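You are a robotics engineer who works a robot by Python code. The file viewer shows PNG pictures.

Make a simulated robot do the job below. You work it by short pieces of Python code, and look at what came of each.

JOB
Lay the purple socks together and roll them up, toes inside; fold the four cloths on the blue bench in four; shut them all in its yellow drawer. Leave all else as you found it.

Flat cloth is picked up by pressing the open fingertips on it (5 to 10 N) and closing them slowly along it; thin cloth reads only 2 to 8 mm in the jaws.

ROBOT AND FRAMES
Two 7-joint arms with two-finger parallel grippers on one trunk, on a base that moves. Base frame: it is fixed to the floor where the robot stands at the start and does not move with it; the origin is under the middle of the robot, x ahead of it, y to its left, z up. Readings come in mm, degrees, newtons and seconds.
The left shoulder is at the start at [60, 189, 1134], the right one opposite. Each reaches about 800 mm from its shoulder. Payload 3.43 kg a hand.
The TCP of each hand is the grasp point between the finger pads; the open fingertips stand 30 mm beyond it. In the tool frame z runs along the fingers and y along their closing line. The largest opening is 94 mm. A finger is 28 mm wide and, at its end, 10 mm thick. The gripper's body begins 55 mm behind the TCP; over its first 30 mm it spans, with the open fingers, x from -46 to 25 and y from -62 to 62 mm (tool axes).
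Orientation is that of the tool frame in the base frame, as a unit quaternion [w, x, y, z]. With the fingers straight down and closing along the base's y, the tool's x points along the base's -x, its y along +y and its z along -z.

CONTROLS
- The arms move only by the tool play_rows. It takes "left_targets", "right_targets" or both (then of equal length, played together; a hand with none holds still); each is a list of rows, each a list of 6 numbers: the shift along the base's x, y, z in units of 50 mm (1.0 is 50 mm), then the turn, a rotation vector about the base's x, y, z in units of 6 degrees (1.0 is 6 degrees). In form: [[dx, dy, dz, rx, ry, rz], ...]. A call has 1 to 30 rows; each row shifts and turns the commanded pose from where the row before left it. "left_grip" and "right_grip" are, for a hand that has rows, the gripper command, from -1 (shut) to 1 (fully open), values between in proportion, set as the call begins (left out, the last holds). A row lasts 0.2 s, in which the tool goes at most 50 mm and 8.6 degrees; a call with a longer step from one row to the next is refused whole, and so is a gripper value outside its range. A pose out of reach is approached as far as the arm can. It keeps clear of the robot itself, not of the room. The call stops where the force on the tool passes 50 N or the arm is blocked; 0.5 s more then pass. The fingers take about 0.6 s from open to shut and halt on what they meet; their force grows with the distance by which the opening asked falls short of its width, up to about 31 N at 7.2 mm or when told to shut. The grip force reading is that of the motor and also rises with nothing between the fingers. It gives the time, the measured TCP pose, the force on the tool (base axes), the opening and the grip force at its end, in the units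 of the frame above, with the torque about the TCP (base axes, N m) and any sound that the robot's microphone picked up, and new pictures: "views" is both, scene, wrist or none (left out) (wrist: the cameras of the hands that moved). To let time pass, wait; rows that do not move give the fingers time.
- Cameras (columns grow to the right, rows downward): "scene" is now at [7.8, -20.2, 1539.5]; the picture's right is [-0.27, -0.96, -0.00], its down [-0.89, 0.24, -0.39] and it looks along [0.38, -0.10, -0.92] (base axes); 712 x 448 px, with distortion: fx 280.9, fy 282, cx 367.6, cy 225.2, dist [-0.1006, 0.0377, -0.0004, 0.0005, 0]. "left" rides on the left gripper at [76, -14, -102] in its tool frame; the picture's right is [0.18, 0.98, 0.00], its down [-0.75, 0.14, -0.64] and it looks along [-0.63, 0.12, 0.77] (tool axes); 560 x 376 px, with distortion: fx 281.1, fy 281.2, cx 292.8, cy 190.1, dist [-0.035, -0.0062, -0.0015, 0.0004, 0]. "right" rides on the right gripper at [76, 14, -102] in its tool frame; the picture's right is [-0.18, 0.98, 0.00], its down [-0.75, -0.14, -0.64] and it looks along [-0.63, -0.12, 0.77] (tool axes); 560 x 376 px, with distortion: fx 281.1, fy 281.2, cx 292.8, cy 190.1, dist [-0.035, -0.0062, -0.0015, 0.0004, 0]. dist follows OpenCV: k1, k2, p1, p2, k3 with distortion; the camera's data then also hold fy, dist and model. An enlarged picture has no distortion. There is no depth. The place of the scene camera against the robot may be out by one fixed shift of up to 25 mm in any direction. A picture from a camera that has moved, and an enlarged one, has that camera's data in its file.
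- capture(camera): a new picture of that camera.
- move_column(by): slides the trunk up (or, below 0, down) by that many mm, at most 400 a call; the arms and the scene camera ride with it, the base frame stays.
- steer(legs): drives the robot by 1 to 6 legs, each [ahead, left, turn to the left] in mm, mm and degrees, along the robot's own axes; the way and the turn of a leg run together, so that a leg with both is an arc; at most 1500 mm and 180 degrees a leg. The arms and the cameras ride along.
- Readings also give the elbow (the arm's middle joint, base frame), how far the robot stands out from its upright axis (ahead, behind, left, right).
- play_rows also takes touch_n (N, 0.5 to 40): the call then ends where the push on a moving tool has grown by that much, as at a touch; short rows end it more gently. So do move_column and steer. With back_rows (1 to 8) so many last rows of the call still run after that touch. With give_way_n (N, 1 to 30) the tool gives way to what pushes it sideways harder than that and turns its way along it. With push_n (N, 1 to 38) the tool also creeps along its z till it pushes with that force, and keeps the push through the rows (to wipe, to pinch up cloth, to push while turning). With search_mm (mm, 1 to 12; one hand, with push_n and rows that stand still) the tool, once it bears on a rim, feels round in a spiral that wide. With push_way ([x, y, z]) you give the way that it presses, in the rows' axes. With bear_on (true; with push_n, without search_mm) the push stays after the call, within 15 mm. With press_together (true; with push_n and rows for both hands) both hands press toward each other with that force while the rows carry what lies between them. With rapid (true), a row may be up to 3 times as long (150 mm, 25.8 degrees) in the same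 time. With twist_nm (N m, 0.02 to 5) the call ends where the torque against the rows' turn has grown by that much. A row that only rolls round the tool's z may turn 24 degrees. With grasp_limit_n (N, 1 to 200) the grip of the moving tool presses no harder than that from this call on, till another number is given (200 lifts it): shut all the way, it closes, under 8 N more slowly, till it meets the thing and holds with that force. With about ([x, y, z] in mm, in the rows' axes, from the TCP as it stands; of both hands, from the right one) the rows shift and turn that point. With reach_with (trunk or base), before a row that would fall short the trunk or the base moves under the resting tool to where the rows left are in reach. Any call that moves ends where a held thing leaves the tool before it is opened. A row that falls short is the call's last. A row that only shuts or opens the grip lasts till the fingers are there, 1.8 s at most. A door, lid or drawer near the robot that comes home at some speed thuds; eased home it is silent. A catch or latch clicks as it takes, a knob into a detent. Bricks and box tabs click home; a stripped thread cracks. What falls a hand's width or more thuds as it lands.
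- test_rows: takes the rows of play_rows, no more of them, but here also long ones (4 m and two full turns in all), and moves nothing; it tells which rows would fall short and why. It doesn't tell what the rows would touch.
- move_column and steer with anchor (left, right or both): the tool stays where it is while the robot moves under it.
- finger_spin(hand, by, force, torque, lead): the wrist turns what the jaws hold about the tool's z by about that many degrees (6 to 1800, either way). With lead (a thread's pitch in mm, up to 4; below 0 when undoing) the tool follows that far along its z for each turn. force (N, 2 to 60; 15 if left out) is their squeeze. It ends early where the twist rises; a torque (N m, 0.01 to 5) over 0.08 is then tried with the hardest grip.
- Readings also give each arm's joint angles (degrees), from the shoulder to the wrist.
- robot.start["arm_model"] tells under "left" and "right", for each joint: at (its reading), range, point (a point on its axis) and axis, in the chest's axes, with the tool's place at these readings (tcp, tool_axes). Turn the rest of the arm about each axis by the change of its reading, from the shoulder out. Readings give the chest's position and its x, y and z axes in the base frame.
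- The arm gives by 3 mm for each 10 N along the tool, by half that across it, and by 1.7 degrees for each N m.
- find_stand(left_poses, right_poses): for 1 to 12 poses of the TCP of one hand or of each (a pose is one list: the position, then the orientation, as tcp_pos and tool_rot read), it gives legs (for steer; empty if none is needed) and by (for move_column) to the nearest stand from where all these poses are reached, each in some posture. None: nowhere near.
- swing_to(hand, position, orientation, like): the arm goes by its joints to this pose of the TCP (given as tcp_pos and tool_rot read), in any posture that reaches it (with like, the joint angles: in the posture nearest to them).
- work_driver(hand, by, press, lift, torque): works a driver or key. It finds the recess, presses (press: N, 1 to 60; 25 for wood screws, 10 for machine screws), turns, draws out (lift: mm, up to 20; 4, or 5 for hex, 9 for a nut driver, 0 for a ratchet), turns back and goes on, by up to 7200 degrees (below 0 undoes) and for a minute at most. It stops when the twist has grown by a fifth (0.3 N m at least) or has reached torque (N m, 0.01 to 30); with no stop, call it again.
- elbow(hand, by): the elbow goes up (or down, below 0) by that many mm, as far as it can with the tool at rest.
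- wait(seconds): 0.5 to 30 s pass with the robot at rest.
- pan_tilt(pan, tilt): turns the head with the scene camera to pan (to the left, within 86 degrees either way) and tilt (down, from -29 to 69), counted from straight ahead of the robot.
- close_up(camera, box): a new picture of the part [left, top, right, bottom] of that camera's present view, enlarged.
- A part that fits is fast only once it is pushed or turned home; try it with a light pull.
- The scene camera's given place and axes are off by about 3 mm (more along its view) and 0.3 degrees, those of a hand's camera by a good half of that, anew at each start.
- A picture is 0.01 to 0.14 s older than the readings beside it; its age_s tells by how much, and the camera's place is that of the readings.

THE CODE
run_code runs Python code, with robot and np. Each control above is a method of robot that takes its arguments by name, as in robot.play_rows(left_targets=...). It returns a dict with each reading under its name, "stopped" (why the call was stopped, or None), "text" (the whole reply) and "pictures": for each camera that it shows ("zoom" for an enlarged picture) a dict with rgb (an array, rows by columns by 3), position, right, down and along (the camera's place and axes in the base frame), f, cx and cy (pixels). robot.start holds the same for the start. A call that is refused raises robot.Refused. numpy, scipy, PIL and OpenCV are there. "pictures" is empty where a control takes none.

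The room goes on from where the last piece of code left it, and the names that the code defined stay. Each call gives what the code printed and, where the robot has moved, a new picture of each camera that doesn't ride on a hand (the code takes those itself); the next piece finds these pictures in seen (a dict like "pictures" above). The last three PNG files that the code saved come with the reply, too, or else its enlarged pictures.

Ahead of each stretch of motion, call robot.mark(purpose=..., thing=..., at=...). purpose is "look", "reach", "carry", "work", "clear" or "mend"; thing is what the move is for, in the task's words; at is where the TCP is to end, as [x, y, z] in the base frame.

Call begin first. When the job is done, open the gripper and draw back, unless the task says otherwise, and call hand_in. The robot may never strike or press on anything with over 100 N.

Request:
begin()

```text
The code runs in /workdir/runs/start0.
t: 0.0
left_tcp_pos: [407.9, -60.0, 847.3]
left_tool_rot: [-0.004, -0.002, 1.0, 0.001]
left_contact_force: [0.0, 0.0, 0.0]
left_ft_torque: [0.0, 0.0, 0.0]
left_finger_gap: 94.0
left_finger_force: 0.0
left_joint angles: [-35.5, 45.6, 20.4, 86.8, 0.3, 27.5, 35.5]
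left_elbow: [282.2, 31.1, 1277.9]
right_tcp_pos: [237.3, -342.3, 870.4]
right_tool_rot: [0.003, -0.002, 1.0, -0.003]
right_contact_force: [0.0, 0.0, 0.0]
right_ft_torque: [0.0, 0.0, 0.0]
right_finger_gap: 94.0
right_finger_force: 0.1
right_joint angles: [40.9, 19.0, 35.7, 126.4, -0.4, -1.6, -40.6]
right_elbow: [212.0, -319.9, 1348.0]
trunk travel left (down, up): [-706.0, 284.0]
robot x, y, heading: [0.4, -0.3, 0.0]
stands out: [460.0, 230.0, 280.0, 410.0]
chest position: [1.5, -1.5, 1133.6]
chest axes: [[1.0, 0.0, -0.0013], [0.0, 1.0, 0.0013], [0.0013, -0.0013, 1.0]]
head pan, tilt: [-15.4, 66.8]
at 0 s; pictures: scene
```

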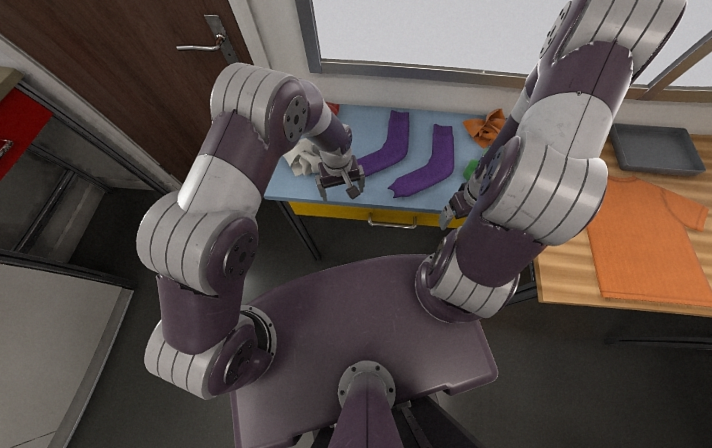

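```python
import numpy as np, cv2
from PIL import Image
print(robot.start.keys())
print({k:v for k,v in robot.start.items() if k not in('pictures','text')})
p=robot.start['pictures']['scene']
print({k:v for k,v in p.items() if k!='rgb'})
def save(p,name):
    Image.fromarray(p['rgb']).save(name)
r=robot.close_up(camera='scene',box=[240,60,560,260]); save(r['pictures']['zoom'],'z.png')
print({k:v for k,v in r['pictures']['zoom'].items() if k!='rgb'}, r['pictures']['zoom']['rgb'].shape)
r=robot.capture(camera='left'); save(r['pictures']['left'],'l.png'); L0=r['pictures']['left']
r=robot.capture(camera='right'); save(r['pictures']['right'],'r.png'); R0=r['pictures']['right']
```

```text
dict_keys(['stopped', 'text', 't', 'left_tcp_pos', 'left_tool_rot', 'left_contact_force', 'left_ft_torque', 'left_finger_gap', 'left_finger_force', 'left_joint angles', 'left_elbow', 'right_tcp_pos', 'right_tool_rot', 'right_contact_force', 'right_ft_torque', 'right_finger_gap', 'right_finger_force', 'right_joint angles', 'right_elbow', 'trunk travel left (down, up)', 'robot x, y, heading', 'stands out', 'chest position', 'chest axes', 'head pan, tilt', 'pictures', 'arm_model'])
{'stopped': None, 't': 0.0, 'left_tcp_pos': [407.9, -60.0, 847.3], 'left_tool_rot': [-0.004, -0.002, 1.0, 0.001], 'left_contact_force': [0.0, 0.0, 0.0], 'left_ft_torque': [0.0, 0.0, 0.0], 'left_finger_gap': 94.0, 'left_finger_force': 0.0, 'left_joint angles': [-35.5, 45.6, 20.4, 86.8, 0.3, 27.5, 35.5], 'left_elbow': [282.2, 31.1, 1277.9], 'right_tcp_pos': [237.3, -342.3, 870.4], 'right_tool_rot': [0.003, -0.002, 1.0, -0.003], 'right_contact_force': [0.0, 0.0, 0.0], 'right_ft_torque': [0.0, 0.0, 0.0], 'right_finger_gap': 94.0, 'right_finger_force': 0.1, 'right_joint angles': [40.9, 19.0, 35.7, 126.4, -0.4, -1.6, -40.6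], 'right_elbow': [212.0, -319.9, 1348.0], 'trunk travel left (down, up)': [-706.0, 284.0], 'robot x, y, heading': [0.4, -0.3, 0.0], 'stands out': [460.0, 230.0, 280.0, 410.0], 'chest position': [1.5, -1.5, 1133.6], 'chest axes': [[1.0, 0.0, -0.0013], [0.0, 1.0, 0.0013], [0.0013, -0.0013, 1.0]], 'head pan, tilt': [-15.4, 66.8], 'arm_model': {'left': {'at': [-35.47, 45.6, 20.39, 86.82, 0.28, 27.46, 35.46], 'range': [[-129.0, 129.0], [-18.0, 155.0], [-26.0, 95.0], [2.0, 147.0], [-164.0, 164.0], [-115.0, 55.0], [-172.0, 172.0]], 'point': [[58.7, 190.2, -99.8], [58.5, 190.4, 0.2], [150.8, 124.7, 111.5], [280.3, 32.4, 144.8], [337.7, -8.5, 83.8], [406.4, -57.5, -79.7], [406.2, -57.6, -149.7]], 'axis': [[-0.0013, 0.0013, 1.0], [0.5802, 0.8144, -0.0003], [0.5802, 0.8144, -0.0003], [0.5802, 0.8144, -0.0003], [-0.3734, 0.2664, 0.8886], [0.5767, 0.817, -0.0026], [0.0037, 0.0005, 1.0]], 'slides': [False, False, False, False, False, False, False], 'tcp': [405.7, -57.6, -284.7], 'tool_axes': [[-1.0, -0.0042, 0.0037], [-0.0042, 1.0, -0.0005], [-0.0037, -0.0005, -1.0]]}, 'right': {'at': [40.86, 18.98, 35.65, 126.43, -0.43, -1.6, -40.63], 'range': [[-129.0, 129.0], [-18.0, 155.0], [-26.0, 95.0], [2.0, 147.0], [-164.0, 164.0], [-115.0, 55.0], [-172.0, 172.0]], 'point': [[58.7, -187.4, -99.3], [58.5, -187.3, 0.7], [97.4, -220.9, 151.0], [210.4, -318.6, 214.9], [235.5, -340.4, 127.7], [233.2, -338.4, -56.2], [233.8, -338.9, -126.2]], 'axis': [[0.0013, -0.0013, -1.0], [0.6542, 0.7563, -0.0002], [0.6542, 0.7563, -0.0002], [0.6542, 0.7563, -0.0002], [-0.0127, 0.0107, -0.9999], [0.6486, 0.7612, 0.0], [0.0086, -0.0074, -0.9999]], 'slides': [False, False, False, False, False, False, False], 'tcp': [235.0, -339.9, -261.1], 'tool_axes': [[-1.0, -0.0034, -0.0086], [-0.0034, 1.0, -0.0074], [0.0086,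 -0.0074, -0.9999]]}}}
{'position': array([   7.8,  -20.2, 1539.5]), 'right': array([-0.2651, -0.9642, -0.001 ]), 'down': array([-0.8871,  0.2443, -0.3917]), 'along': array([ 0.378 , -0.103 , -0.9201]), 'f': 280.9, 'cx': 367.6, 'cy': 225.2, 'fy': 282.0, 'dist': array([-0.1006,  0.0377, -0.0004,  0.0005,  0.    ]), 'model': 'radial', 'age_s': 0.04}
{'position': array([   7.8,  -20.2, 1539.5]), 'right': array([-0.2651, -0.9642, -0.001 ]), 'down': array([-0.8871,  0.2443, -0.3917]), 'along': array([ 0.378 , -0.103 , -0.9201]), 'f': 591.2, 'cx': 281.8, 'cy': 370.2, 'age_s': 0.04} (449, 712, 3)
at 0 s; pictures: z.png, l.png, r.png
```

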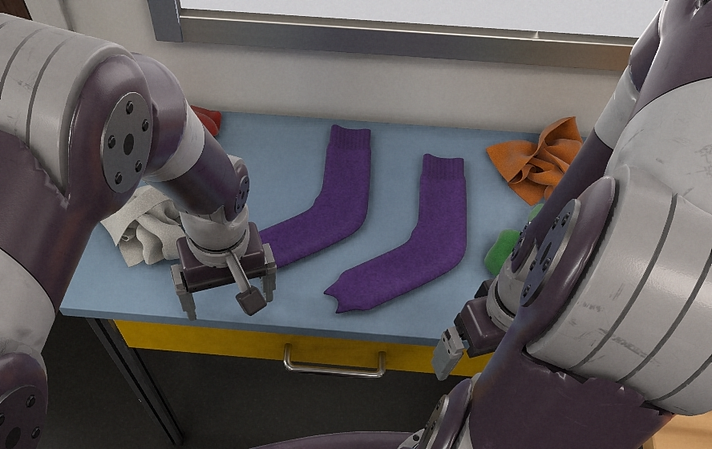

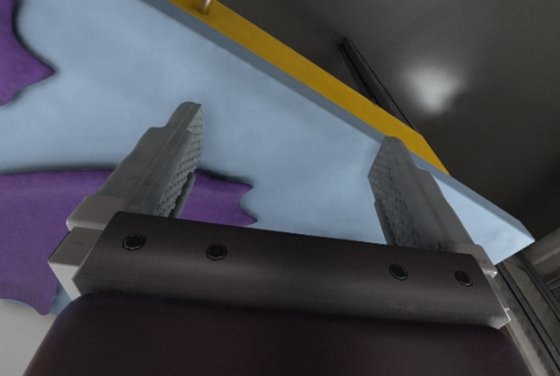

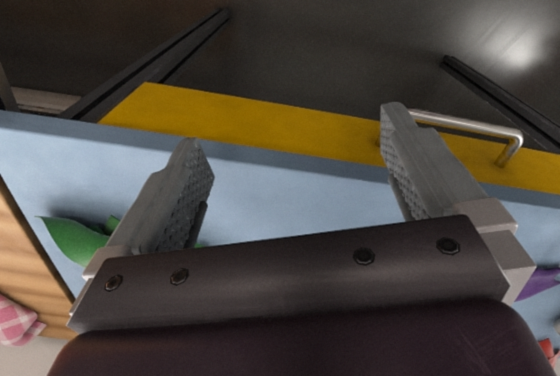

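```python
from scipy.spatial.transform import Rotation as Rot
def ray(p,u,v):
    f=p['f']; fy=p.get('fy',f)
    if 'dist' in p and p['dist'] is not None:
        K=np.array([[f,0,p['cx']],[0,fy,p['cy']],[0,0,1.]])
        xy=cv2.undistortPointsIter(np.array([[[u,v]]],float),K,np.array(p['dist'],float),None,None,(3,100,1e-9))[0,0]
    else: xy=[(u-p['cx'])/f,(v-p['cy'])/fy]
    d=np.array(p['right'])*xy[0]+np.array(p['down'])*xy[1]+np.array(p['along'])
    return np.array(p['position'],float),d/np.linalg.norm(d)
def onz(p,u,v,z):
    o,d=ray(p,u,v); return o+d*(z-o[2])/d[2]
def proj(p,X):
    X=np.atleast_2d(np.array(X,float))-np.array(p['position'])
    c=np.stack([X@np.array(p['right']),X@np.array(p['down']),X@np.array(p['along'])],1)
    x=c[:,0]/c[:,2]; y=c[:,1]/c[:,2]
    if 'dist' in p and p['dist'] is not None:
        k1,k2,p1,p2,k3=p['dist']; r2=x*x+y*y; g=1+k1*r2+k2*r2**2+k3*r2**3
        x,y=x*g+2*p1*x*y+p2*(r2+2*x*x), y*g+p1*(r2+2*y*y)+2*p2*x*y
    return np.stack([x*p['f']+p['cx'],y*p.get('fy',p['f'])+p['cy']],1)
def tri(obs):
    A=np.zeros((3,3));b=np.zeros(3);rs=[]
    for p,u,v in obs:
        o,d=ray(p,u,v);M=np.eye(3)-np.outer(d,d);A+=M;b+=M@o;rs.append((o,d))
    X=np.linalg.solve(A,b)
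    return X.round(1),[round(float(np.linalg.norm(np.cross(X-o,d))),1) for o,d in rs]
S0=robot.start['pictures']['scene']
Z0=robot.close_up(camera='scene',box=[240,60,560,260])['pictures']['zoom']
# bench front-left top corner, sock toe
print(tri([(Z0,61,308),(L0,534,238)]))
print(tri([(Z0,324,293),(L0,55,72)]))
print(tri([(Z0,287,346),(R0,510,140)]))
a=robot.close_up(camera='scene',box=[250,90,400,240])['pictures']['zoom'];save(a,'a.png')
b=robot.close_up(camera='scene',box=[400,90,550,240])['pictures']['zoom'];save(b,'b.png')
print(a['rgb'].shape)
```

```text
(array([485.5, 177.5, 790. ]), [7.6, 7.6])
(array([ 403.1, -191. ,  802.3]), [6.8, 6.8])
(array([ 366.8, -126. ,  713.6]), [16.3, 16.3])
(449, 712, 3)
at 0 s; pictures: a.png, b.png
```

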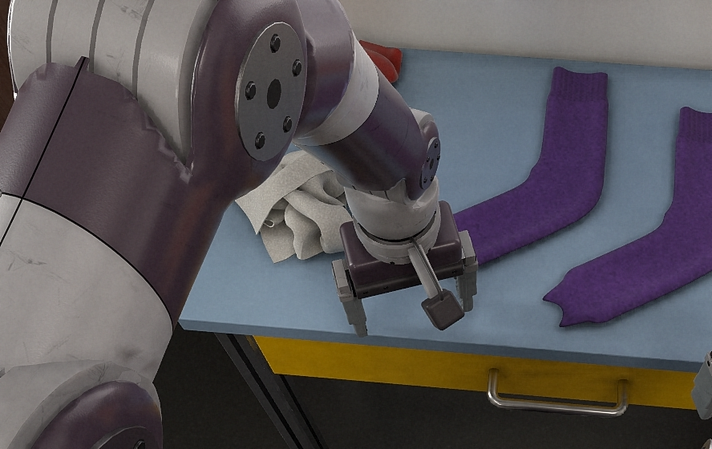

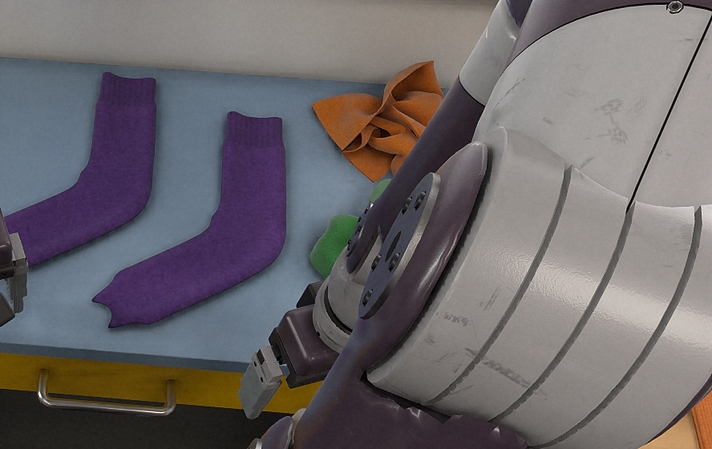

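```python
def q2R(q): return Rot.from_quat([q[1],q[2],q[3],q[0]])
def fingerpts(pos,q,gap):
    R=q2R(q).as_matrix();P=[]
    for s in(-1,1):
        for x in(-14,14):
            for y in(gap/2,gap/2+10):
                P.append(np.array(pos)+R@np.array([x,s*y,30]))
    return np.array(P)
def overlay(p,pts,name,col=(255,0,0),img=None):
    im=p['rgb'].copy() if img is None else img
    for u,v in proj(p,pts):
        if abs(u)<5000 and abs(v)<5000: cv2.circle(im,(int(round(u)),int(round(v))),2,col,-1)
    Image.fromarray(im).save(name); return im
st=robot.start
a=robot.close_up(camera='scene',box=[300,155,390,215])['pictures']['zoom']
b=robot.close_up(camera='scene',box=[410,180,500,240])['pictures']['zoom']
PL=fingerpts(st['left_tcp_pos'],st['left_tool_rot'],94);PR=fingerpts(st['right_tcp_pos'],st['right_tool_rot'],94)
overlay(a,PL,'a.png');overlay(b,PR,'b.png')
print(proj(a,PL).round(),proj(b,PR).round())
overlay(L0,PL,'c.png')
```

```text
[[462. 260.]
 [486. 254.]
 [480. 319.]
 [505. 313.]
 [231. 315.]
 [206. 321.]
 [247. 376.]
 [221. 382.]] [[482. 250.]
 [507. 244.]
 [513. 316.]
 [538. 310.]
 [247. 313.]
 [221. 319.]
 [275. 380.]
 [249. 387.]]
at 0 s; pictures: a.png, b.png, c.png
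```

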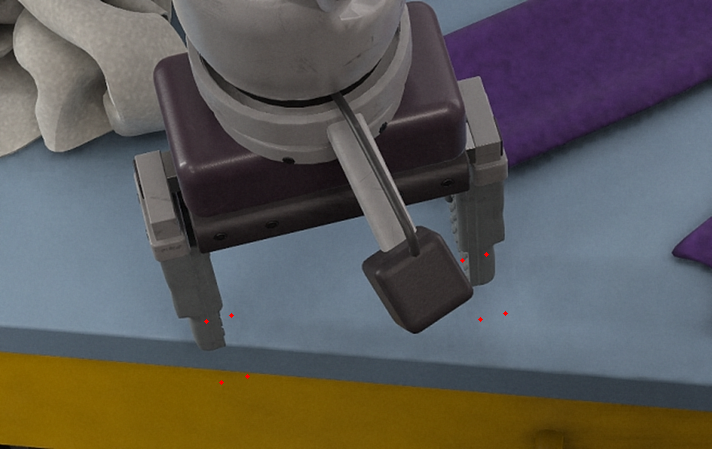

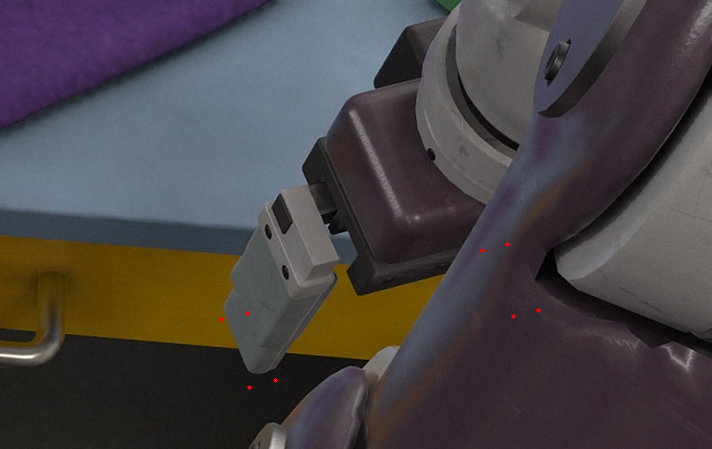

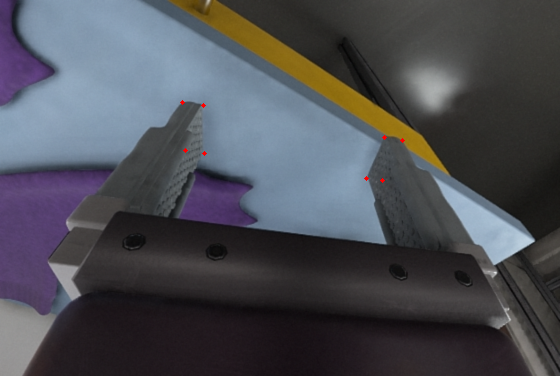

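```python
from scipy.optimize import least_squares
def shifted(p,s):
    q=dict(p);q['position']=np.array(p['position'])+s;return q
la=robot.close_up(camera='left',box=[400,160,560,280])['pictures']['zoom'];save(la,'la.png')
lb=robot.close_up(camera='left',box=[0,0,280,188])['pictures']['zoom'];save(lb,'lb.png')
rb=robot.close_up(camera='right',box=[340,60,560,208])['pictures']['zoom'];save(rb,'rb.png')
obs=[(a,PL[6],226,345),(a,PL[7],200,351),(a,PL[2],470,286),(a,PL[3],494,281),(b,PR[6],272,368),(b,PR[7],250,373),(b,PR[5],223,305)]
def res(s): return np.concatenate([proj(shifted(p,s),X)[0]-[u,v] for p,X,u,v in obs])
f=least_squares(res,np.zeros(3));print(f.x,f.fun.round(1))
```

```text
[ -0.07197353  -5.18497229 -23.28578749] [-0.5  6.2 -0.4  6.5 -4.   6.6 -2.8  5.5  5.9 -8.6  1.5 -6.5 -0.2 -8.2]
at 0 s; pictures: la.png, lb.png, rb.png
```

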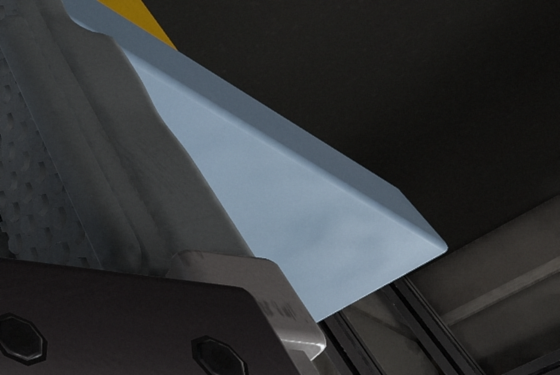

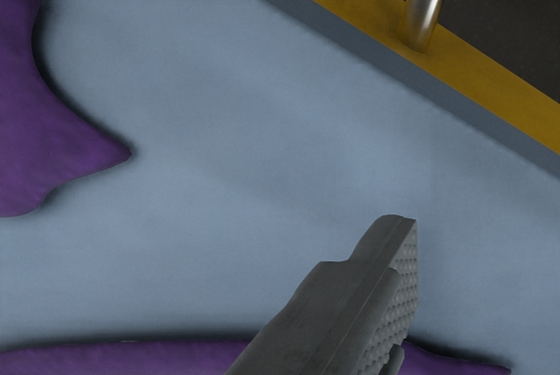

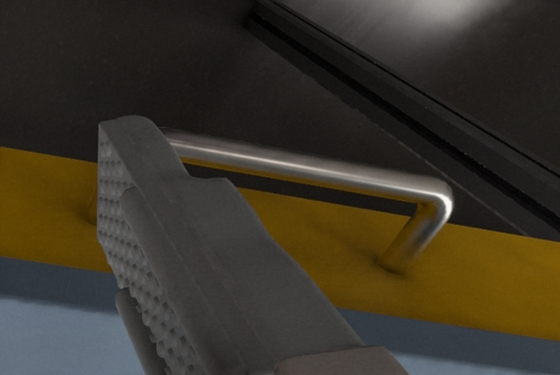

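```python
H,e=tri([(lb,419,47),(rb,393,266)]);print('handle leg',H,e)
c=robot.close_up(camera='scene',box=[255,170,405,250])['pictures']['zoom'];save(c,'c.png')
d=robot.close_up(camera='scene',box=[370,160,450,215])['pictures']['zoom'];save(d,'d.png')
# front edge as line from both hand cameras
def plane(p,u1,v1,u2,v2):
    o,d1=ray(p,u1,v1);_,d2=ray(p,u2,v2);n=np.cross(d1,d2);n/=np.linalg.norm(n);return n,o
n1,o1=plane(L0,140,0,533,240); n2,o2=plane(R0,5,124,555,207)
dd=np.cross(n1,n2);dd/=np.linalg.norm(dd);print(dd)
for z in (760,770,780,790,800):
    print(z,onz(L0,140,0,z).round(),onz(la,446,247,z).round(),onz(R0,5,124,z).round(),onz(R0,555,207,z).round())
```

```text
handle leg [ 372.3 -132.   718.5] [3.0, 3.0]
[-0.35284818 -0.93567761 -0.00235951]
760 [ 363. -157.  760.] [505. 222. 760.] [ 218. -594.  760.] [411. -86. 760.]
770 [ 361. -153.  770.] [496. 206. 770.] [ 216. -581.  770.] [399. -98. 770.]
780 [ 360. -148.  780.] [487. 191. 780.] [ 213. -569.  780.] [ 387. -109.  780.]
790 [ 358. -144.  790.] [478. 175. 790.] [ 210. -556.  790.] [ 375. -120.  790.]
800 [ 356. -139.  800.] [469. 159. 800.] [ 207. -544.  800.] [ 364. -132.  800.]
at 0 s; pictures: c.png, d.png
```

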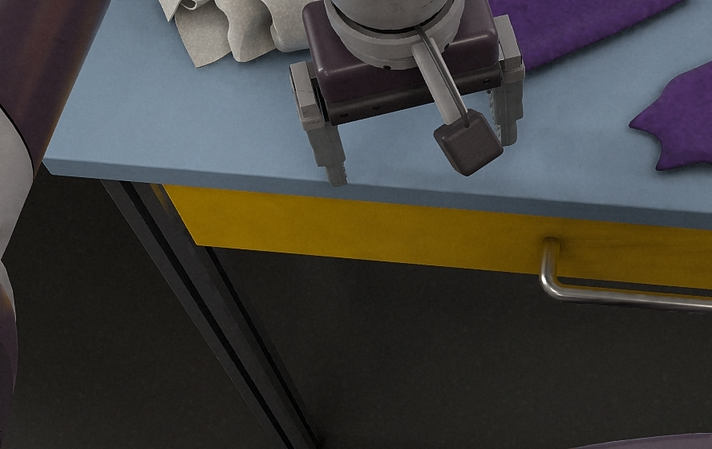

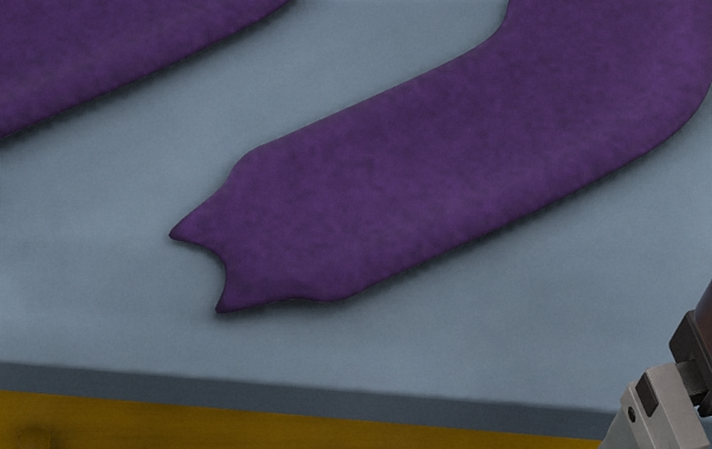

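```python
def res(x):
    s=x[:3];z=x[3];r=[]
    for p,X,u,v in obs: r+=list((proj(shifted(p,s),X)[0]-[u,v])*750/p['f']/3)
    C=np.array([x[4],x[5],z]);T=np.array([x[6],x[7],z+6]);Hh=x[8:11]
    for p,X,u,v,sc in[(c,C,46,159,1),(la,C,446,247,0),(d,T,169,236,1),(lb,T,132,153,0),(c,Hh,552,244,1),(lb,Hh,419,47,0),(rb,Hh,393,266,0)]:
        q=shifted(p,s) if sc else p
        o,dv=ray(q,u,v); r+=list(np.cross(X-o,dv)/2.5)
    return np.array(r)
f=least_squares(res,[0,0,-10,780,480,180,400,-200,372,-132,718]);print(f.x.round(1));print(f.fun.round(1))
J=f.jac;print(np.sqrt(np.diag(np.linalg.inv(J.T@J))).round(1))
```

```text
[-4.000e-01 -4.400e+00 -2.290e+01  7.951e+02  4.742e+02  1.663e+02
  3.973e+02 -1.901e+02  3.712e+02 -1.330e+02  7.188e+02]
[ 0.2  0.7  0.2  0.7 -0.3  0.7 -0.1  0.6  0.9 -1.1  0.4 -0.9  0.2 -1.1
 -0.2 -0.5 -0.2  0.1  0.2  0.4 -0.5 -0.4 -0.2  0.6  0.4 -0.  -0.5  0.6
 -0.3  1.1  0.5  0.  -0.1 -1.  -0.8]
[2.6 1.4 5.2 3.8 3.4 4.1 2.7 2.7 2.1 1.6 3.5]
at 0 s; pictures: none, as the robot has not moved
```

```python
SH=np.array([-0.4,-4.4,-22.5]); ZT=795.
def topview(p,org,ang,xr,yr,z,sc=1.5,grid=50,name='top.png'):
    # picture: up = +u (heading ang), left = +v
    ca,sa=np.cos(np.radians(ang)),np.sin(np.radians(ang))
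    us=np.arange(xr[1],xr[0],-1/sc);vs=np.arange(yr[1],yr[0],-1/sc)
    U,V=np.meshgrid(us,vs,indexing='ij')
    X=np.stack([org[0]+U*ca-V*sa,org[1]+U*sa+V*ca,np.full_like(U,z)],-1).reshape(-1,3)
    uv=proj(p,X).reshape(U.shape+(2,)).astype(np.float32)
    im=cv2.remap(p['rgb'],uv[...,0],uv[...,1],cv2.INTER_CUBIC)
    if grid:
        g=im.copy()
        for u in np.arange(np.ceil(xr[0]/grid)*grid,xr[1],grid):
            r=int((xr[1]-u)*sc);cv2.line(g,(0,r),(g.shape[1],r),(255,255,255),1)
        for v in np.arange(np.ceil(yr[0]/grid)*grid,yr[1],grid):
            cc=int((yr[1]-v)*sc);cv2.line(g,(cc,0),(cc,g.shape[0]),(255,255,255),1)
        im=cv2.addWeighted(im,0.78,g,0.22,0)
        for u in np.arange(np.ceil(xr[0]/grid)*grid,xr[1],grid):
            cv2.putText(im,str(int(u)),(2,int((xr[1]-u)*sc)-2),0,0.4,(255,255,0),1)
        for v in np.arange(np.ceil(yr[0]/grid)*grid,yr[1],grid):
            cv2.putText(im,str(int(v)),(int((yr[1]-v)*sc)+2,12),0,0.4,(255,255,0),1)
    if name: Image.fromarray(im).save(name)
    return im
topview(shifted(Z0,SH),(0,0),-20.7,(250,900),(-650,500),ZT,sc=1.1);
```

```text
at 0 s; pictures: top.png
```

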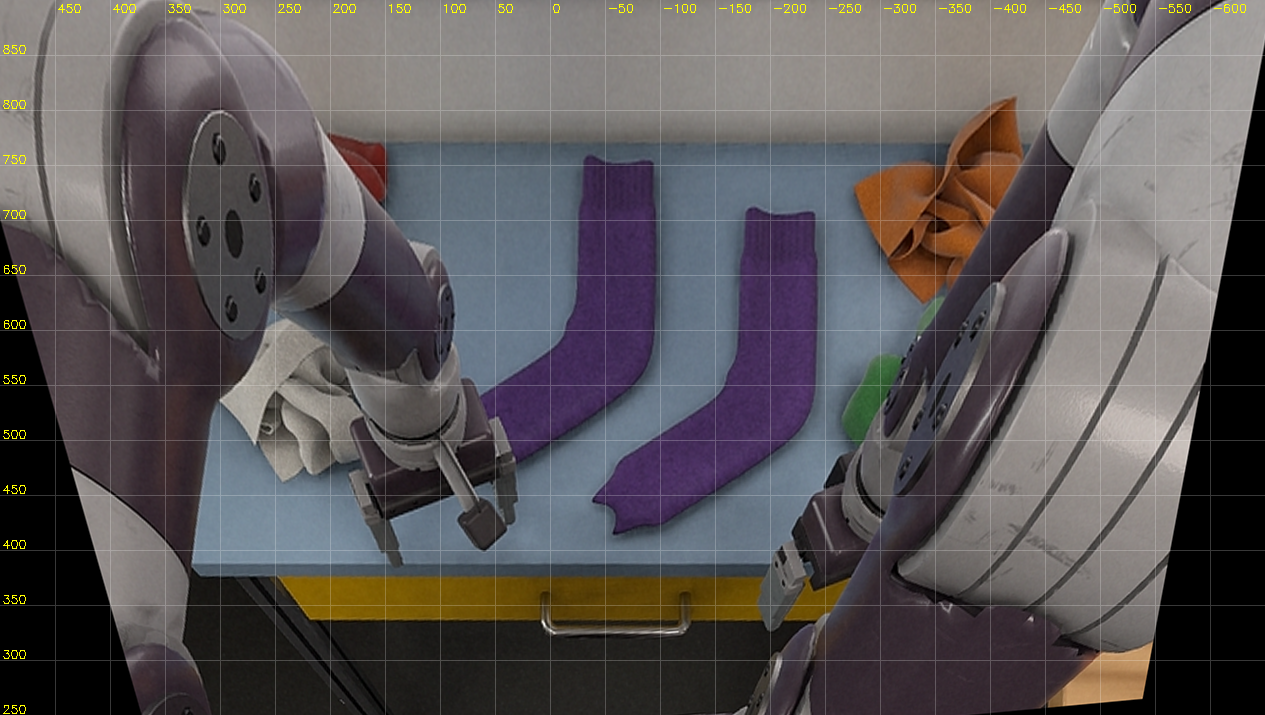

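```python
ANG=-20.7
EU=np.array([np.cos(np.radians(ANG)),np.sin(np.radians(ANG)),0]);EV=np.array([-EU[1],EU[0],0]);EZ=np.array([0,0,1.])
RB=np.stack([EU,EV,EZ],1)
def W(u,v,z): return RB@np.array([u,v,z],float)
def Bc(X): return RB.T@np.array(X,float)
AM=robot.start['arm_model']
def fk(h,q,all=False):
    m=AM[h];R=np.eye(3);t=np.zeros(3);pts=[]
    for i in range(7):
        ax=np.array(m['axis'][i]);pt=np.array(m['point'][i])
        pts.append(R@pt+t)
        Ri=Rot.from_rotvec(ax/np.linalg.norm(ax)*np.radians(q[i]-m['at'][i])).as_matrix()
        t=R@(pt-Ri@pt)+t;R=R@Ri
    P=R@np.array(m['tcp'])+t;T=R@np.array(m['tool_axes']).T
    return (P,T,np.array(pts)) if all else (P,T)
def ik(h,P,T,q0):
    rg=np.array(AM[h]['range']);q0=np.clip(q0,rg[:,0]+.1,rg[:,1]-.1)
    def r(q):
        p,t=fk(h,q);return np.r_[p-P,Rot.from_matrix(t@T.T).as_rotvec()*300,(q-q0)*0.01]
    f=least_squares(r,q0,bounds=(rg[:,0],rg[:,1]));return f.x,np.linalg.norm(f.fun[:6])
R0d=np.array([[-1,0,0],[0,1,0],[0,0,-1.]])
for z in(-310,-260,-200):
    for x in (550,600,620,640):
        q,e=ik('right',np.array([x,-189,z]),R0d,np.array([0,50,30,60,0,0,0.]));print(z,x,q.round(),round(e,1))
topview(shifted(S0,SH),(0,0),ANG,(-400,1100),(-1300,900),ZT,sc=0.5,grid=100);
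w=robot.close_up(camera='scene',box=[280,30,520,150])['pictures']['zoom'];save(w,'w.png')
```

```text
-310 550 [ 0. 56. 24. 61.  0. 39. -0.] 0.0
-310 600 [ 0. 69. 14. 46.  0. 51. -0.] 0.0
-310 620 [ 0. 82. -4. 47.  0. 55. -0.] 0.0
-310 640 [  0.  88. -12.  48.   0.  55.  -0.] 12.7
-260 550 [ 0. 49. 24. 64.  0. 43. -0.] 0.0
-260 600 [ 0. 62. 15. 49.  0. 54. -0.] 0.0
-260 620 [  0.  78. -12.  59.   0.  55.  -0.] 4.0
-260 640 [  0.  80. -12.  55.   0.  55.  -0.] 16.4
-200 550 [ 0. 42. 22. 67.  0. 49. -0.] 0.0
-200 600 [  0.  67. -12.  70.   0.  55.  -0.] 3.6
-200 620 [  0.  69. -12.  67.   0.  55.  -0.] 14.7
-200 640 [  0.  70. -12.  63.   0.  55.  -0.] 26.2
at 0 s; pictures: top.png, w.png
```

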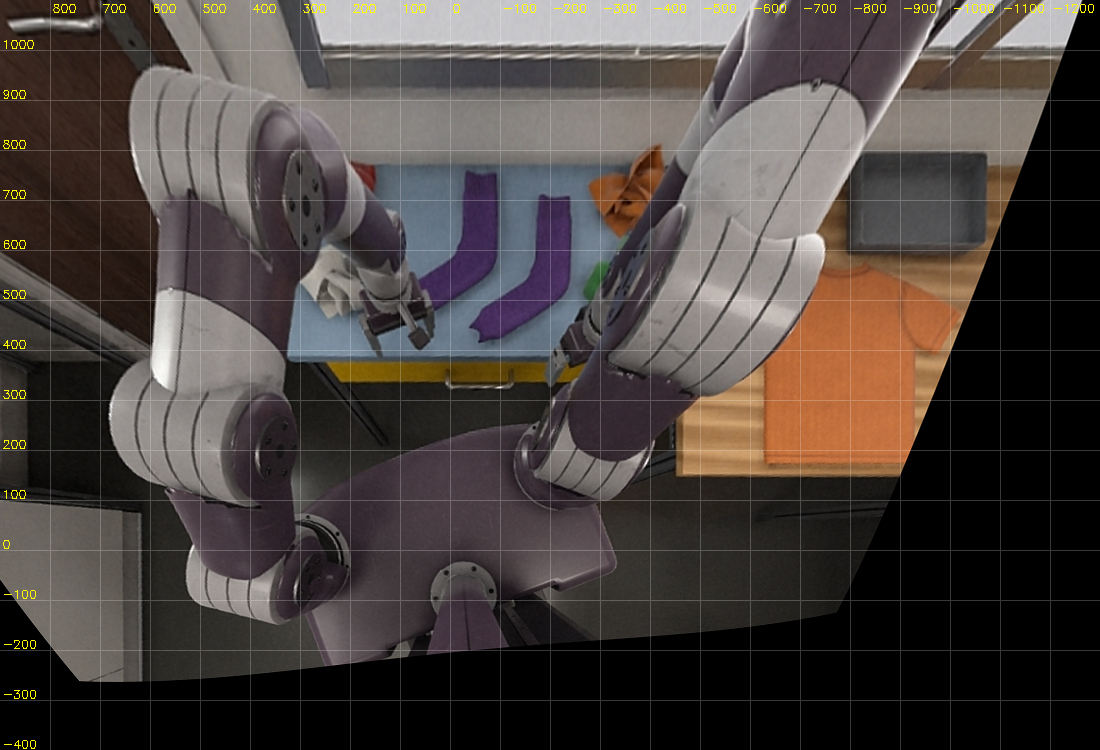

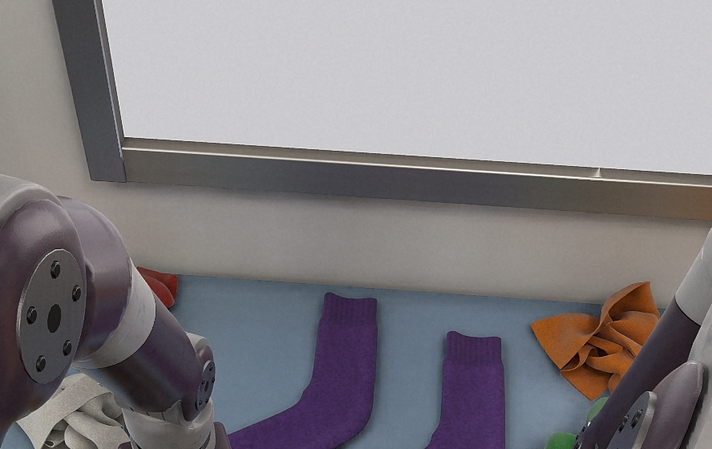

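```python
from scipy.spatial.transform import Slerp
from scipy.interpolate import PchipInterpolator
ST=dict(robot.start)
def upd(r):
    for k,v in r.items():
        if k not in('pictures',): ST[k]=v
    return r
def pose(h): return np.array(ST[h+'_tcp_pos'],float),q2R(ST[h+'_tool_rot'])
def Rd(yaw=0,tilt=0,tdir=0):
    "bench axes: fingers down, closing along v, turned by yaw; then fingers lean by tilt toward heading tdir"
    R=Rot.from_euler('z',yaw,degrees=True)*Rot.from_matrix(R0d)
    d=np.array([np.cos(np.radians(tdir)),np.sin(np.radians(tdir)),0]);ax=np.cross(-EZ,d)
    return Rot.from_matrix(RB)*Rot.from_rotvec(ax*np.radians(tilt))*R
def path(h,wps,N=400,start=None):
    p0,R0=pose(h) if start is None else start
    P=[p0];Rs=[R0]
    for p,R in wps:
        P.append(P[-1] if p is None else np.array(p,float));Rs.append(Rs[-1] if R is None else R)
    return np.array(P),Rot.concatenate(Rs)
def mkrows(paths,step=40,rstep=7.5,smooth=True,nmin=1,n=None):
    K=len(next(iter(paths.values()))[0])
    seg=np.zeros(K-1)
    for P,Rs in paths.values():
        seg=np.maximum(seg,np.linalg.norm(np.diff(P,axis=0),axis=1)/step)
        seg=np.maximum(seg,np.degrees((Rs[1:]*Rs[:-1].inv()).magnitude())/rstep)
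    seg=np.maximum(seg,1e-3);t=np.r_[0,np.cumsum(seg)]
    N=n or max(nmin,int(np.ceil(t[-1]-1e-6)))
    while True:
        ts=np.linspace(0,t[-1],N+1);out={};ok=True
        for h,(P,Rs) in paths.items():
            pp=PchipInterpolator(t,P)(ts) if smooth and K>2 else np.stack([np.interp(ts,t,P[:,i]) for i in range(3)],1)
            rr=Slerp(t,Rs)(np.clip(ts,0,t[-1]))
            dp=np.diff(pp,axis=0);dr=np.degrees((rr[1:]*rr[:-1].inv()).as_rotvec())
            if np.linalg.norm(dp,axis=1).max()>49 or np.linalg.norm(dr,axis=1).max()>8.5: ok=False
            out[h]=np.c_[dp/50,dr/6]
        if ok: return out
        N+=1
def rep(r=None):
    s=''
    for h in('left','right'):
        p,R=pose(h);M=RB.T@R.as_matrix()
        s+=f"{h}: uvz {Bc(p).round(1)} z{M[:,2].round(2)} y{M[:,1].round(2)} F {Bc(ST[h+'_contact_force']).round(1)} gap {ST[h+'_finger_gap']} gf {ST[h+'_finger_force']} q {np.round(ST[h+'_joint angles']).astype(int).tolist()}\n"
    print(s+f"t {ST['t']} stopped {ST['stopped']}")
    if r is not None:
        ex=[l for l in r['text'].split('\n') if not any(l.startswith(k) for k in('left_','right_','t:','trunk','robot x','stands','chest','head'))]
        if ex: print(ex)
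def g(mm): return float(np.clip(mm/47.-1,-1,1))
def go(L=None,R=None,lg=None,rg=None,step=40,rstep=7.5,smooth=True,test=False,hold=0,quiet=False,nmin=1,**kw):
    paths={}
    if L is not None: paths['left']=path('left',L)
    if R is not None: paths['right']=path('right',R)
    rows=mkrows(paths,step,rstep,smooth,nmin)
    rows={h:np.r_[v,np.zeros((hold,6))] for h,v in rows.items()}
    N=len(next(iter(rows.values())))
    if test:
        k=int(np.ceil(N/30));a={}
        for h,v in rows.items():
            a[h+'_targets']=[np.r_[v[i:i+k,:3].sum(0),v[i:i+k,3:].sum(0)].tolist() for i in range(0,N,k)]
        r=robot.test_rows(**a);print(N,r['text']);return r
    for i in range(0,N,30):
        a={h+'_targets':v[i:i+30].tolist() for h,v in rows.items()}
        if i==0:
            if lg is not None and L is not None:a['left_grip']=g(lg)
            if rg is not None and R is not None:a['right_grip']=g(rg)
        r=upd(robot.play_rows(**a,**kw))
        if r['stopped']: break
    if not quiet: rep(r)
    return r
robot.mark(purpose='reach',thing='purple socks',at=W(440,240,950).tolist())
Rs0=Rot.from_matrix(R0d)
go(L=[([400,-30,910],Rs0),([300,300,950],Rs0)],R=[([250,-335,915],Rs0),([300,-300,950],Rs0)])
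tgt=W(130,-60,0)
print(tgt)
```

```text
left: uvz [173.5 387.6 950.6] z[ 0. -0. -1.] y[-0.36  0.93 -0.  ] F [-0.1 -0.1 -0.1] gap 94.0 gf 0.0 q [25, 8, 28, 125, 1, 19, -26]
right: uvz [ 385.4 -173.8  951.1] z[ 0. -0. -1.] y[-0.36  0.93 -0.  ] F [ 0.2 -0.2 -0.3] gap 94.0 gf 0.1 q [25, 8, 28, 126, 0, 19, -24]
t 3.5 stopped None
["left joints allow a turn about the tool's z of: [140.0, -190.0]", "right joints allow a turn about the tool's z of: [190.0, -140.0]"]
[ 100.39923338 -102.07837154    0.        ]
at 4 s; pictures: scene
```

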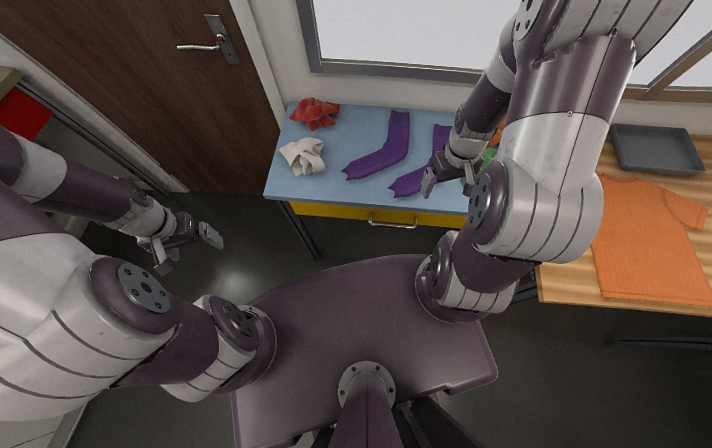

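```python
Z1=robot.close_up(camera='scene',box=[250,80,490,231])['pictures']['zoom']
r=upd(robot.steer(legs=[[117,-83,-20.7]]));rep(r)
print(ST['robot x, y, heading'],Bc(ST['robot x, y, heading'][:2]+[0]),ST['stands out'])
r=upd(robot.pan_tilt(pan=0,tilt=60))
S=r['pictures']['scene'];print({k:v for k,v in S.items() if k!='rgb'})
```

```text
left: uvz [430.  240.6 950.7] z[ 0. -0. -1.] y[-0.  1. -0.] F [-0.1 -0.  -0.2] gap 94.0 gf 0.0 q [25, 8, 28, 125, 1, 19, -26]
right: uvz [ 428.8 -359.6  950.4] z[-0. -0. -1.] y[-0.  1. -0.] F [-0.   0.1  0. ] gap 94.0 gf 0.0 q [25, 8, 27, 126, 0, 19, -24]
t 5.5 stopped None
[100.1, -103.3, -20.8] [130.15189885 -61.24853652   0.        ] [350.0, 250.0, 360.0, 360.0]
{'position': array([ 119. , -108.9, 1547.6]), 'right': array([-0.3556, -0.9347,  0.    ]), 'down': array([-0.8106,  0.3084, -0.4978]), 'along': array([ 0.4653, -0.177 , -0.8673]), 'f': 280.9, 'cx': 367.6, 'cy': 225.2, 'fy': 282.0, 'dist': array([-0.1006,  0.0377, -0.0004,  0.0005,  0.    ]), 'model': 'radial', 'age_s': 0.034}
at 7 s; pictures: scene, 018_zoom.png
```

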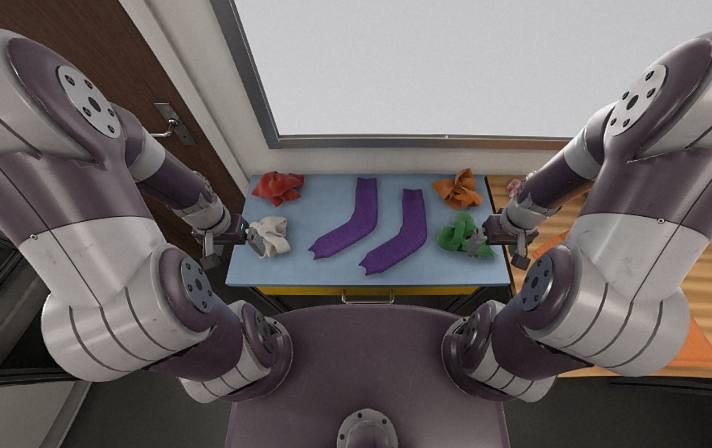

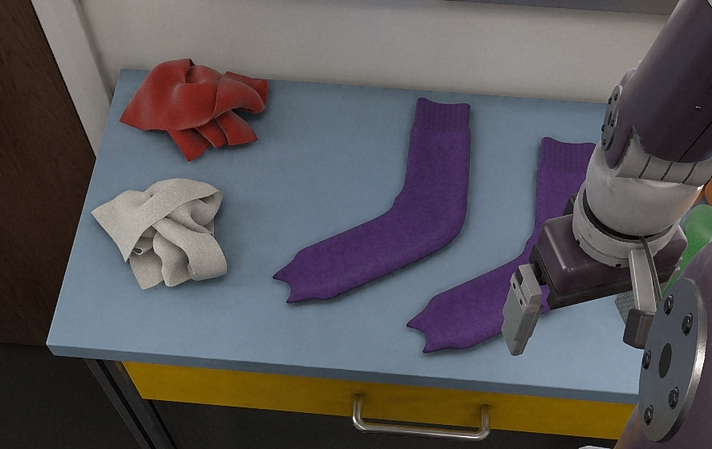

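```python
SHr=SH.copy()
def sh():
    return Rot.from_euler('z',ST['robot x, y, heading'][2],degrees=True).apply(SHr)
def scene(): return shifted(robot.capture(camera='scene')['pictures']['scene'],sh())
def zoom(box,cam='scene'):
    p=robot.close_up(camera=cam,box=[int(round(x)) for x in box])['pictures']['zoom']
    return shifted(p,sh()) if cam=='scene' else p
def zat(X,w=119,cam='scene',S=None):
    S=S or (scene() if cam=='scene' else robot.capture(camera=cam)['pictures'][cam])
    Hh,Ww=S['rgb'].shape[:2];h=w*Hh/Ww
    u,v=proj(S,X)[0];u=np.clip(u,w/2,Ww-w/2);v=np.clip(v,h/2,Hh-h/2)
    return zoom([u-w/2,v-h/2,u+w/2,v+h/2],cam)
def top(ur,vr,z=None,sc=2.0,grid=50,name='top.png',w=119,gain=1.25,marks=None):
    z=ZT if z is None else z
    S=scene()
    us=np.arange(ur[1],ur[0],-1/sc);vs=np.arange(vr[1],vr[0],-1/sc)
    U,V=np.meshgrid(us,vs,indexing='ij')
    X=(np.stack([U,V,np.full_like(U,z)],-1).reshape(-1,3))@RB.T
    uv=proj(S,X);lo=uv.min(0);hi=uv.max(0);h=w*448/712
    acc=np.zeros(U.shape+(3,));wt=np.zeros(U.shape)
    nx=max(1,int(np.ceil((hi[0]-lo[0]-w*.9)/(w*.8)))+1);ny=max(1,int(np.ceil((hi[1]-lo[1]-h*.9)/(h*.8)))+1)
    cxs=[(lo[0]+hi[0])/2] if nx==1 else np.linspace(lo[0]+w*.45,hi[0]-w*.45,nx)
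    cys=[(lo[1]+hi[1])/2] if ny==1 else np.linspace(lo[1]+h*.45,hi[1]-h*.45,ny)
    for cx in cxs:
        for cy in cys:
            cx=np.clip(cx,w/2,712-w/2);cy=np.clip(cy,h/2,448-h/2)
            p=zoom([cx-w/2,cy-h/2,cx+w/2,cy+h/2]);m=proj(p,X).reshape(U.shape+(2,)).astype(np.float32)
            Hh,Ww=p['rgb'].shape[:2]
            ww=np.clip(np.minimum(np.minimum(m[...,0],Ww-1-m[...,0]),np.minimum(m[...,1],Hh-1-m[...,1])),0,60)
            acc+=cv2.remap(p['rgb'],m[...,0],m[...,1],cv2.INTER_CUBIC)*ww[...,None];wt+=ww
    im=np.clip(acc/np.maximum(wt,1e-6)[...,None]*gain,0,255).astype(np.uint8)
    global TOP; TOP=dict(im=im.copy(),ur=ur,vr=vr,sc=sc,z=z)
    if grid:
        gg=im.copy()
        ul=np.arange(np.ceil(ur[0]/grid)*grid,ur[1],grid);vl=np.arange(np.ceil(vr[0]/grid)*grid,vr[1],grid)
        for u in ul: r=int((ur[1]-u)*sc);cv2.line(gg,(0,r),(gg.shape[1],r),(255,255,255),1)
        for v in vl: cc=int((vr[1]-v)*sc);cv2.line(gg,(cc,0),(cc,gg.shape[0]),(255,255,255),1)
        im=cv2.addWeighted(im,0.8,gg,0.2,0)
        for u in ul: cv2.putText(im,str(int(u)),(2,int((ur[1]-u)*sc)-2),0,0.45,(255,255,0),1)
        for v in vl: cv2.putText(im,str(int(v)),(int((vr[1]-v)*sc)+2,12),0,0.45,(255,255,0),1)
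    if marks is not None:
        for m in marks: cv2.circle(im,(int((vr[1]-m[1])*sc),int((ur[1]-m[0])*sc)),4,(255,0,0),-1)
    if name: Image.fromarray(im).save(name)
    return im
top((320,820),(-480,360),sc=1.8);
Z2=zat(W(600,-60,ZT),w=200);save(Z2,'z2.png')
```

```text
at 7 s; pictures: top.png, z2.png
```

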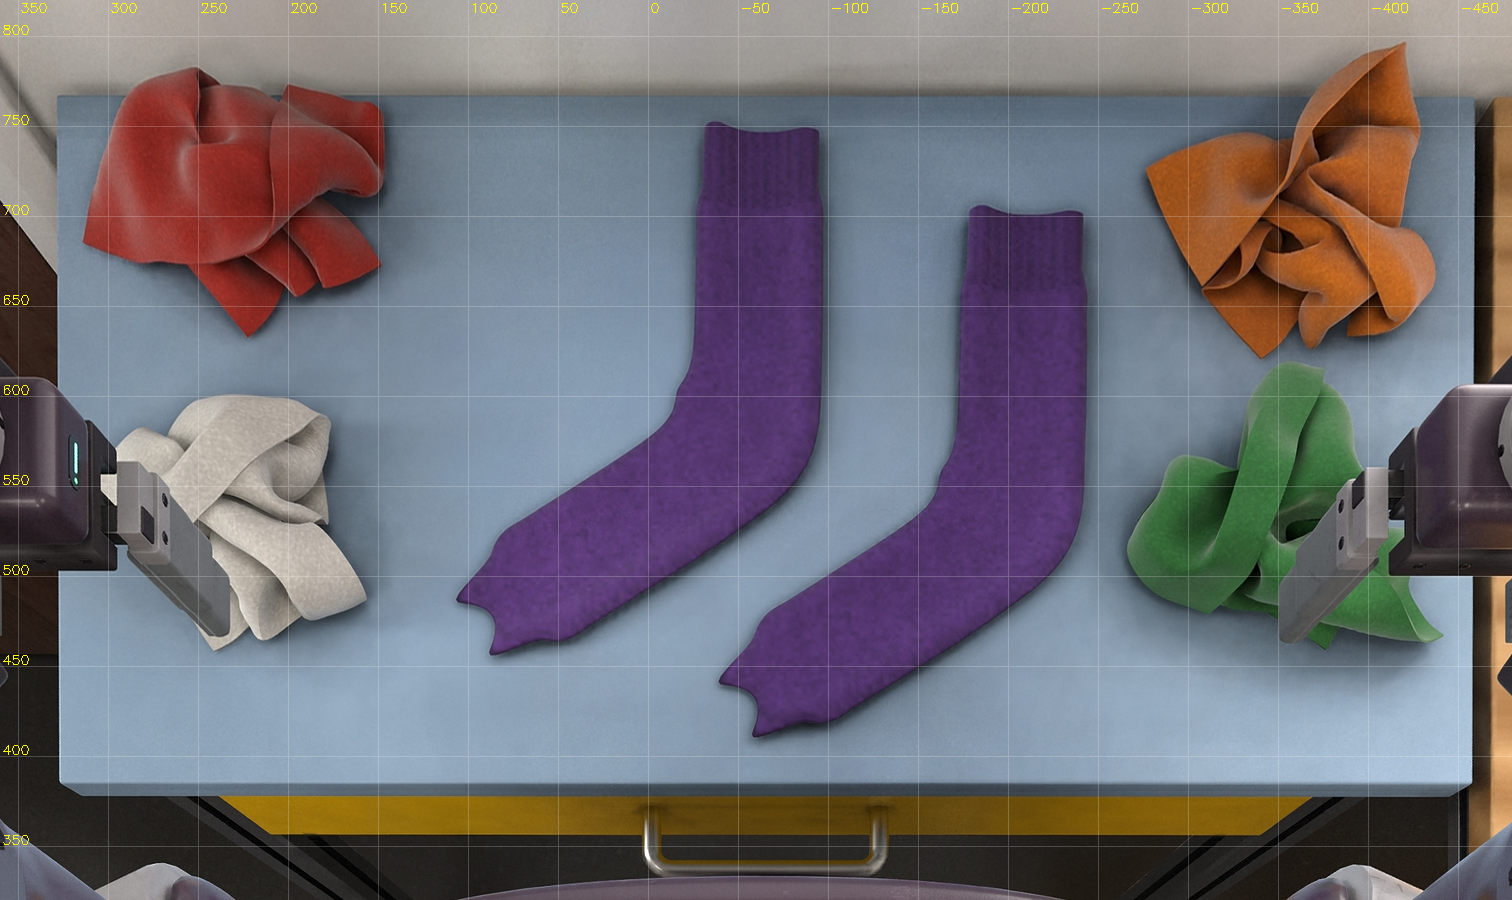

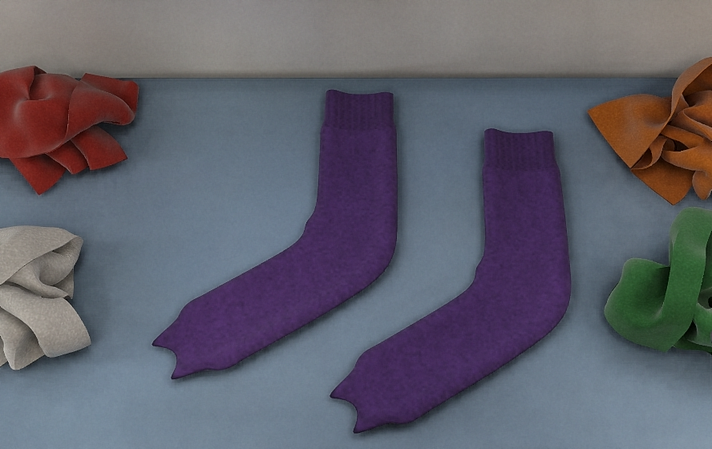

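```python
TIP=30.
gl=np.array([453.5,-96.6]);gr=np.array([648.,-208.5])
RL=Rd(-60);RR=Rd(0)
L=[(W(450,20,905),Rd(-40)),(W(*gl,ZT+TIP+25),RL)];R=[(W(590,-250,915),RR),(W(*gr,ZT+TIP+25),RR)]
go(L=L+[(W(gl[0]+46,gl[1]+146,ZT+TIP+55),RL)],R=R+[(W(gr[0]+46,gr[1]+146,ZT+TIP+55),RR)],test=True)
robot.mark(purpose='reach',thing='purple socks',at=W(*gl,ZT+TIP).tolist())
r=go(L=L,R=R,lg=48,rg=48,views='wrist')
def wr(h,name=None,r=None):
    p=(r or robot.capture(camera=h))['pictures'][h]
    Image.fromarray(p['rgb']).rotate(180).resize((840,564),Image.LANCZOS).save(name or h+'.png');return p
L1=wr('left',r=r);R1=wr('right',r=r)
```

```text
20 every row is in reach
left: uvz [453.7 -97.2 849.9] z[-0.  0. -1.] y[ 0.86  0.51 -0.  ] F [0.1 0.1 0.2] gap 48.3 gf 0.0 q [-41, 33, 30, 102, 0, 15, -19]
right: uvz [ 648.5 -209.3  849.2] z[-0.  0. -1.] y[0. 1. 0.] F [-0.1 -0.3 -0.1] gap 48.1 gf 0.0 q [-5, 50, 18, 78, 0, 33, 5]
t 9.4 stopped None
["left joints allow a turn about the tool's z of: [150.0, -190.0]", "right joints allow a turn about the tool's z of: [160.0, -170.0]"]
at 9 s; pictures: scene, left.png, right.png
```

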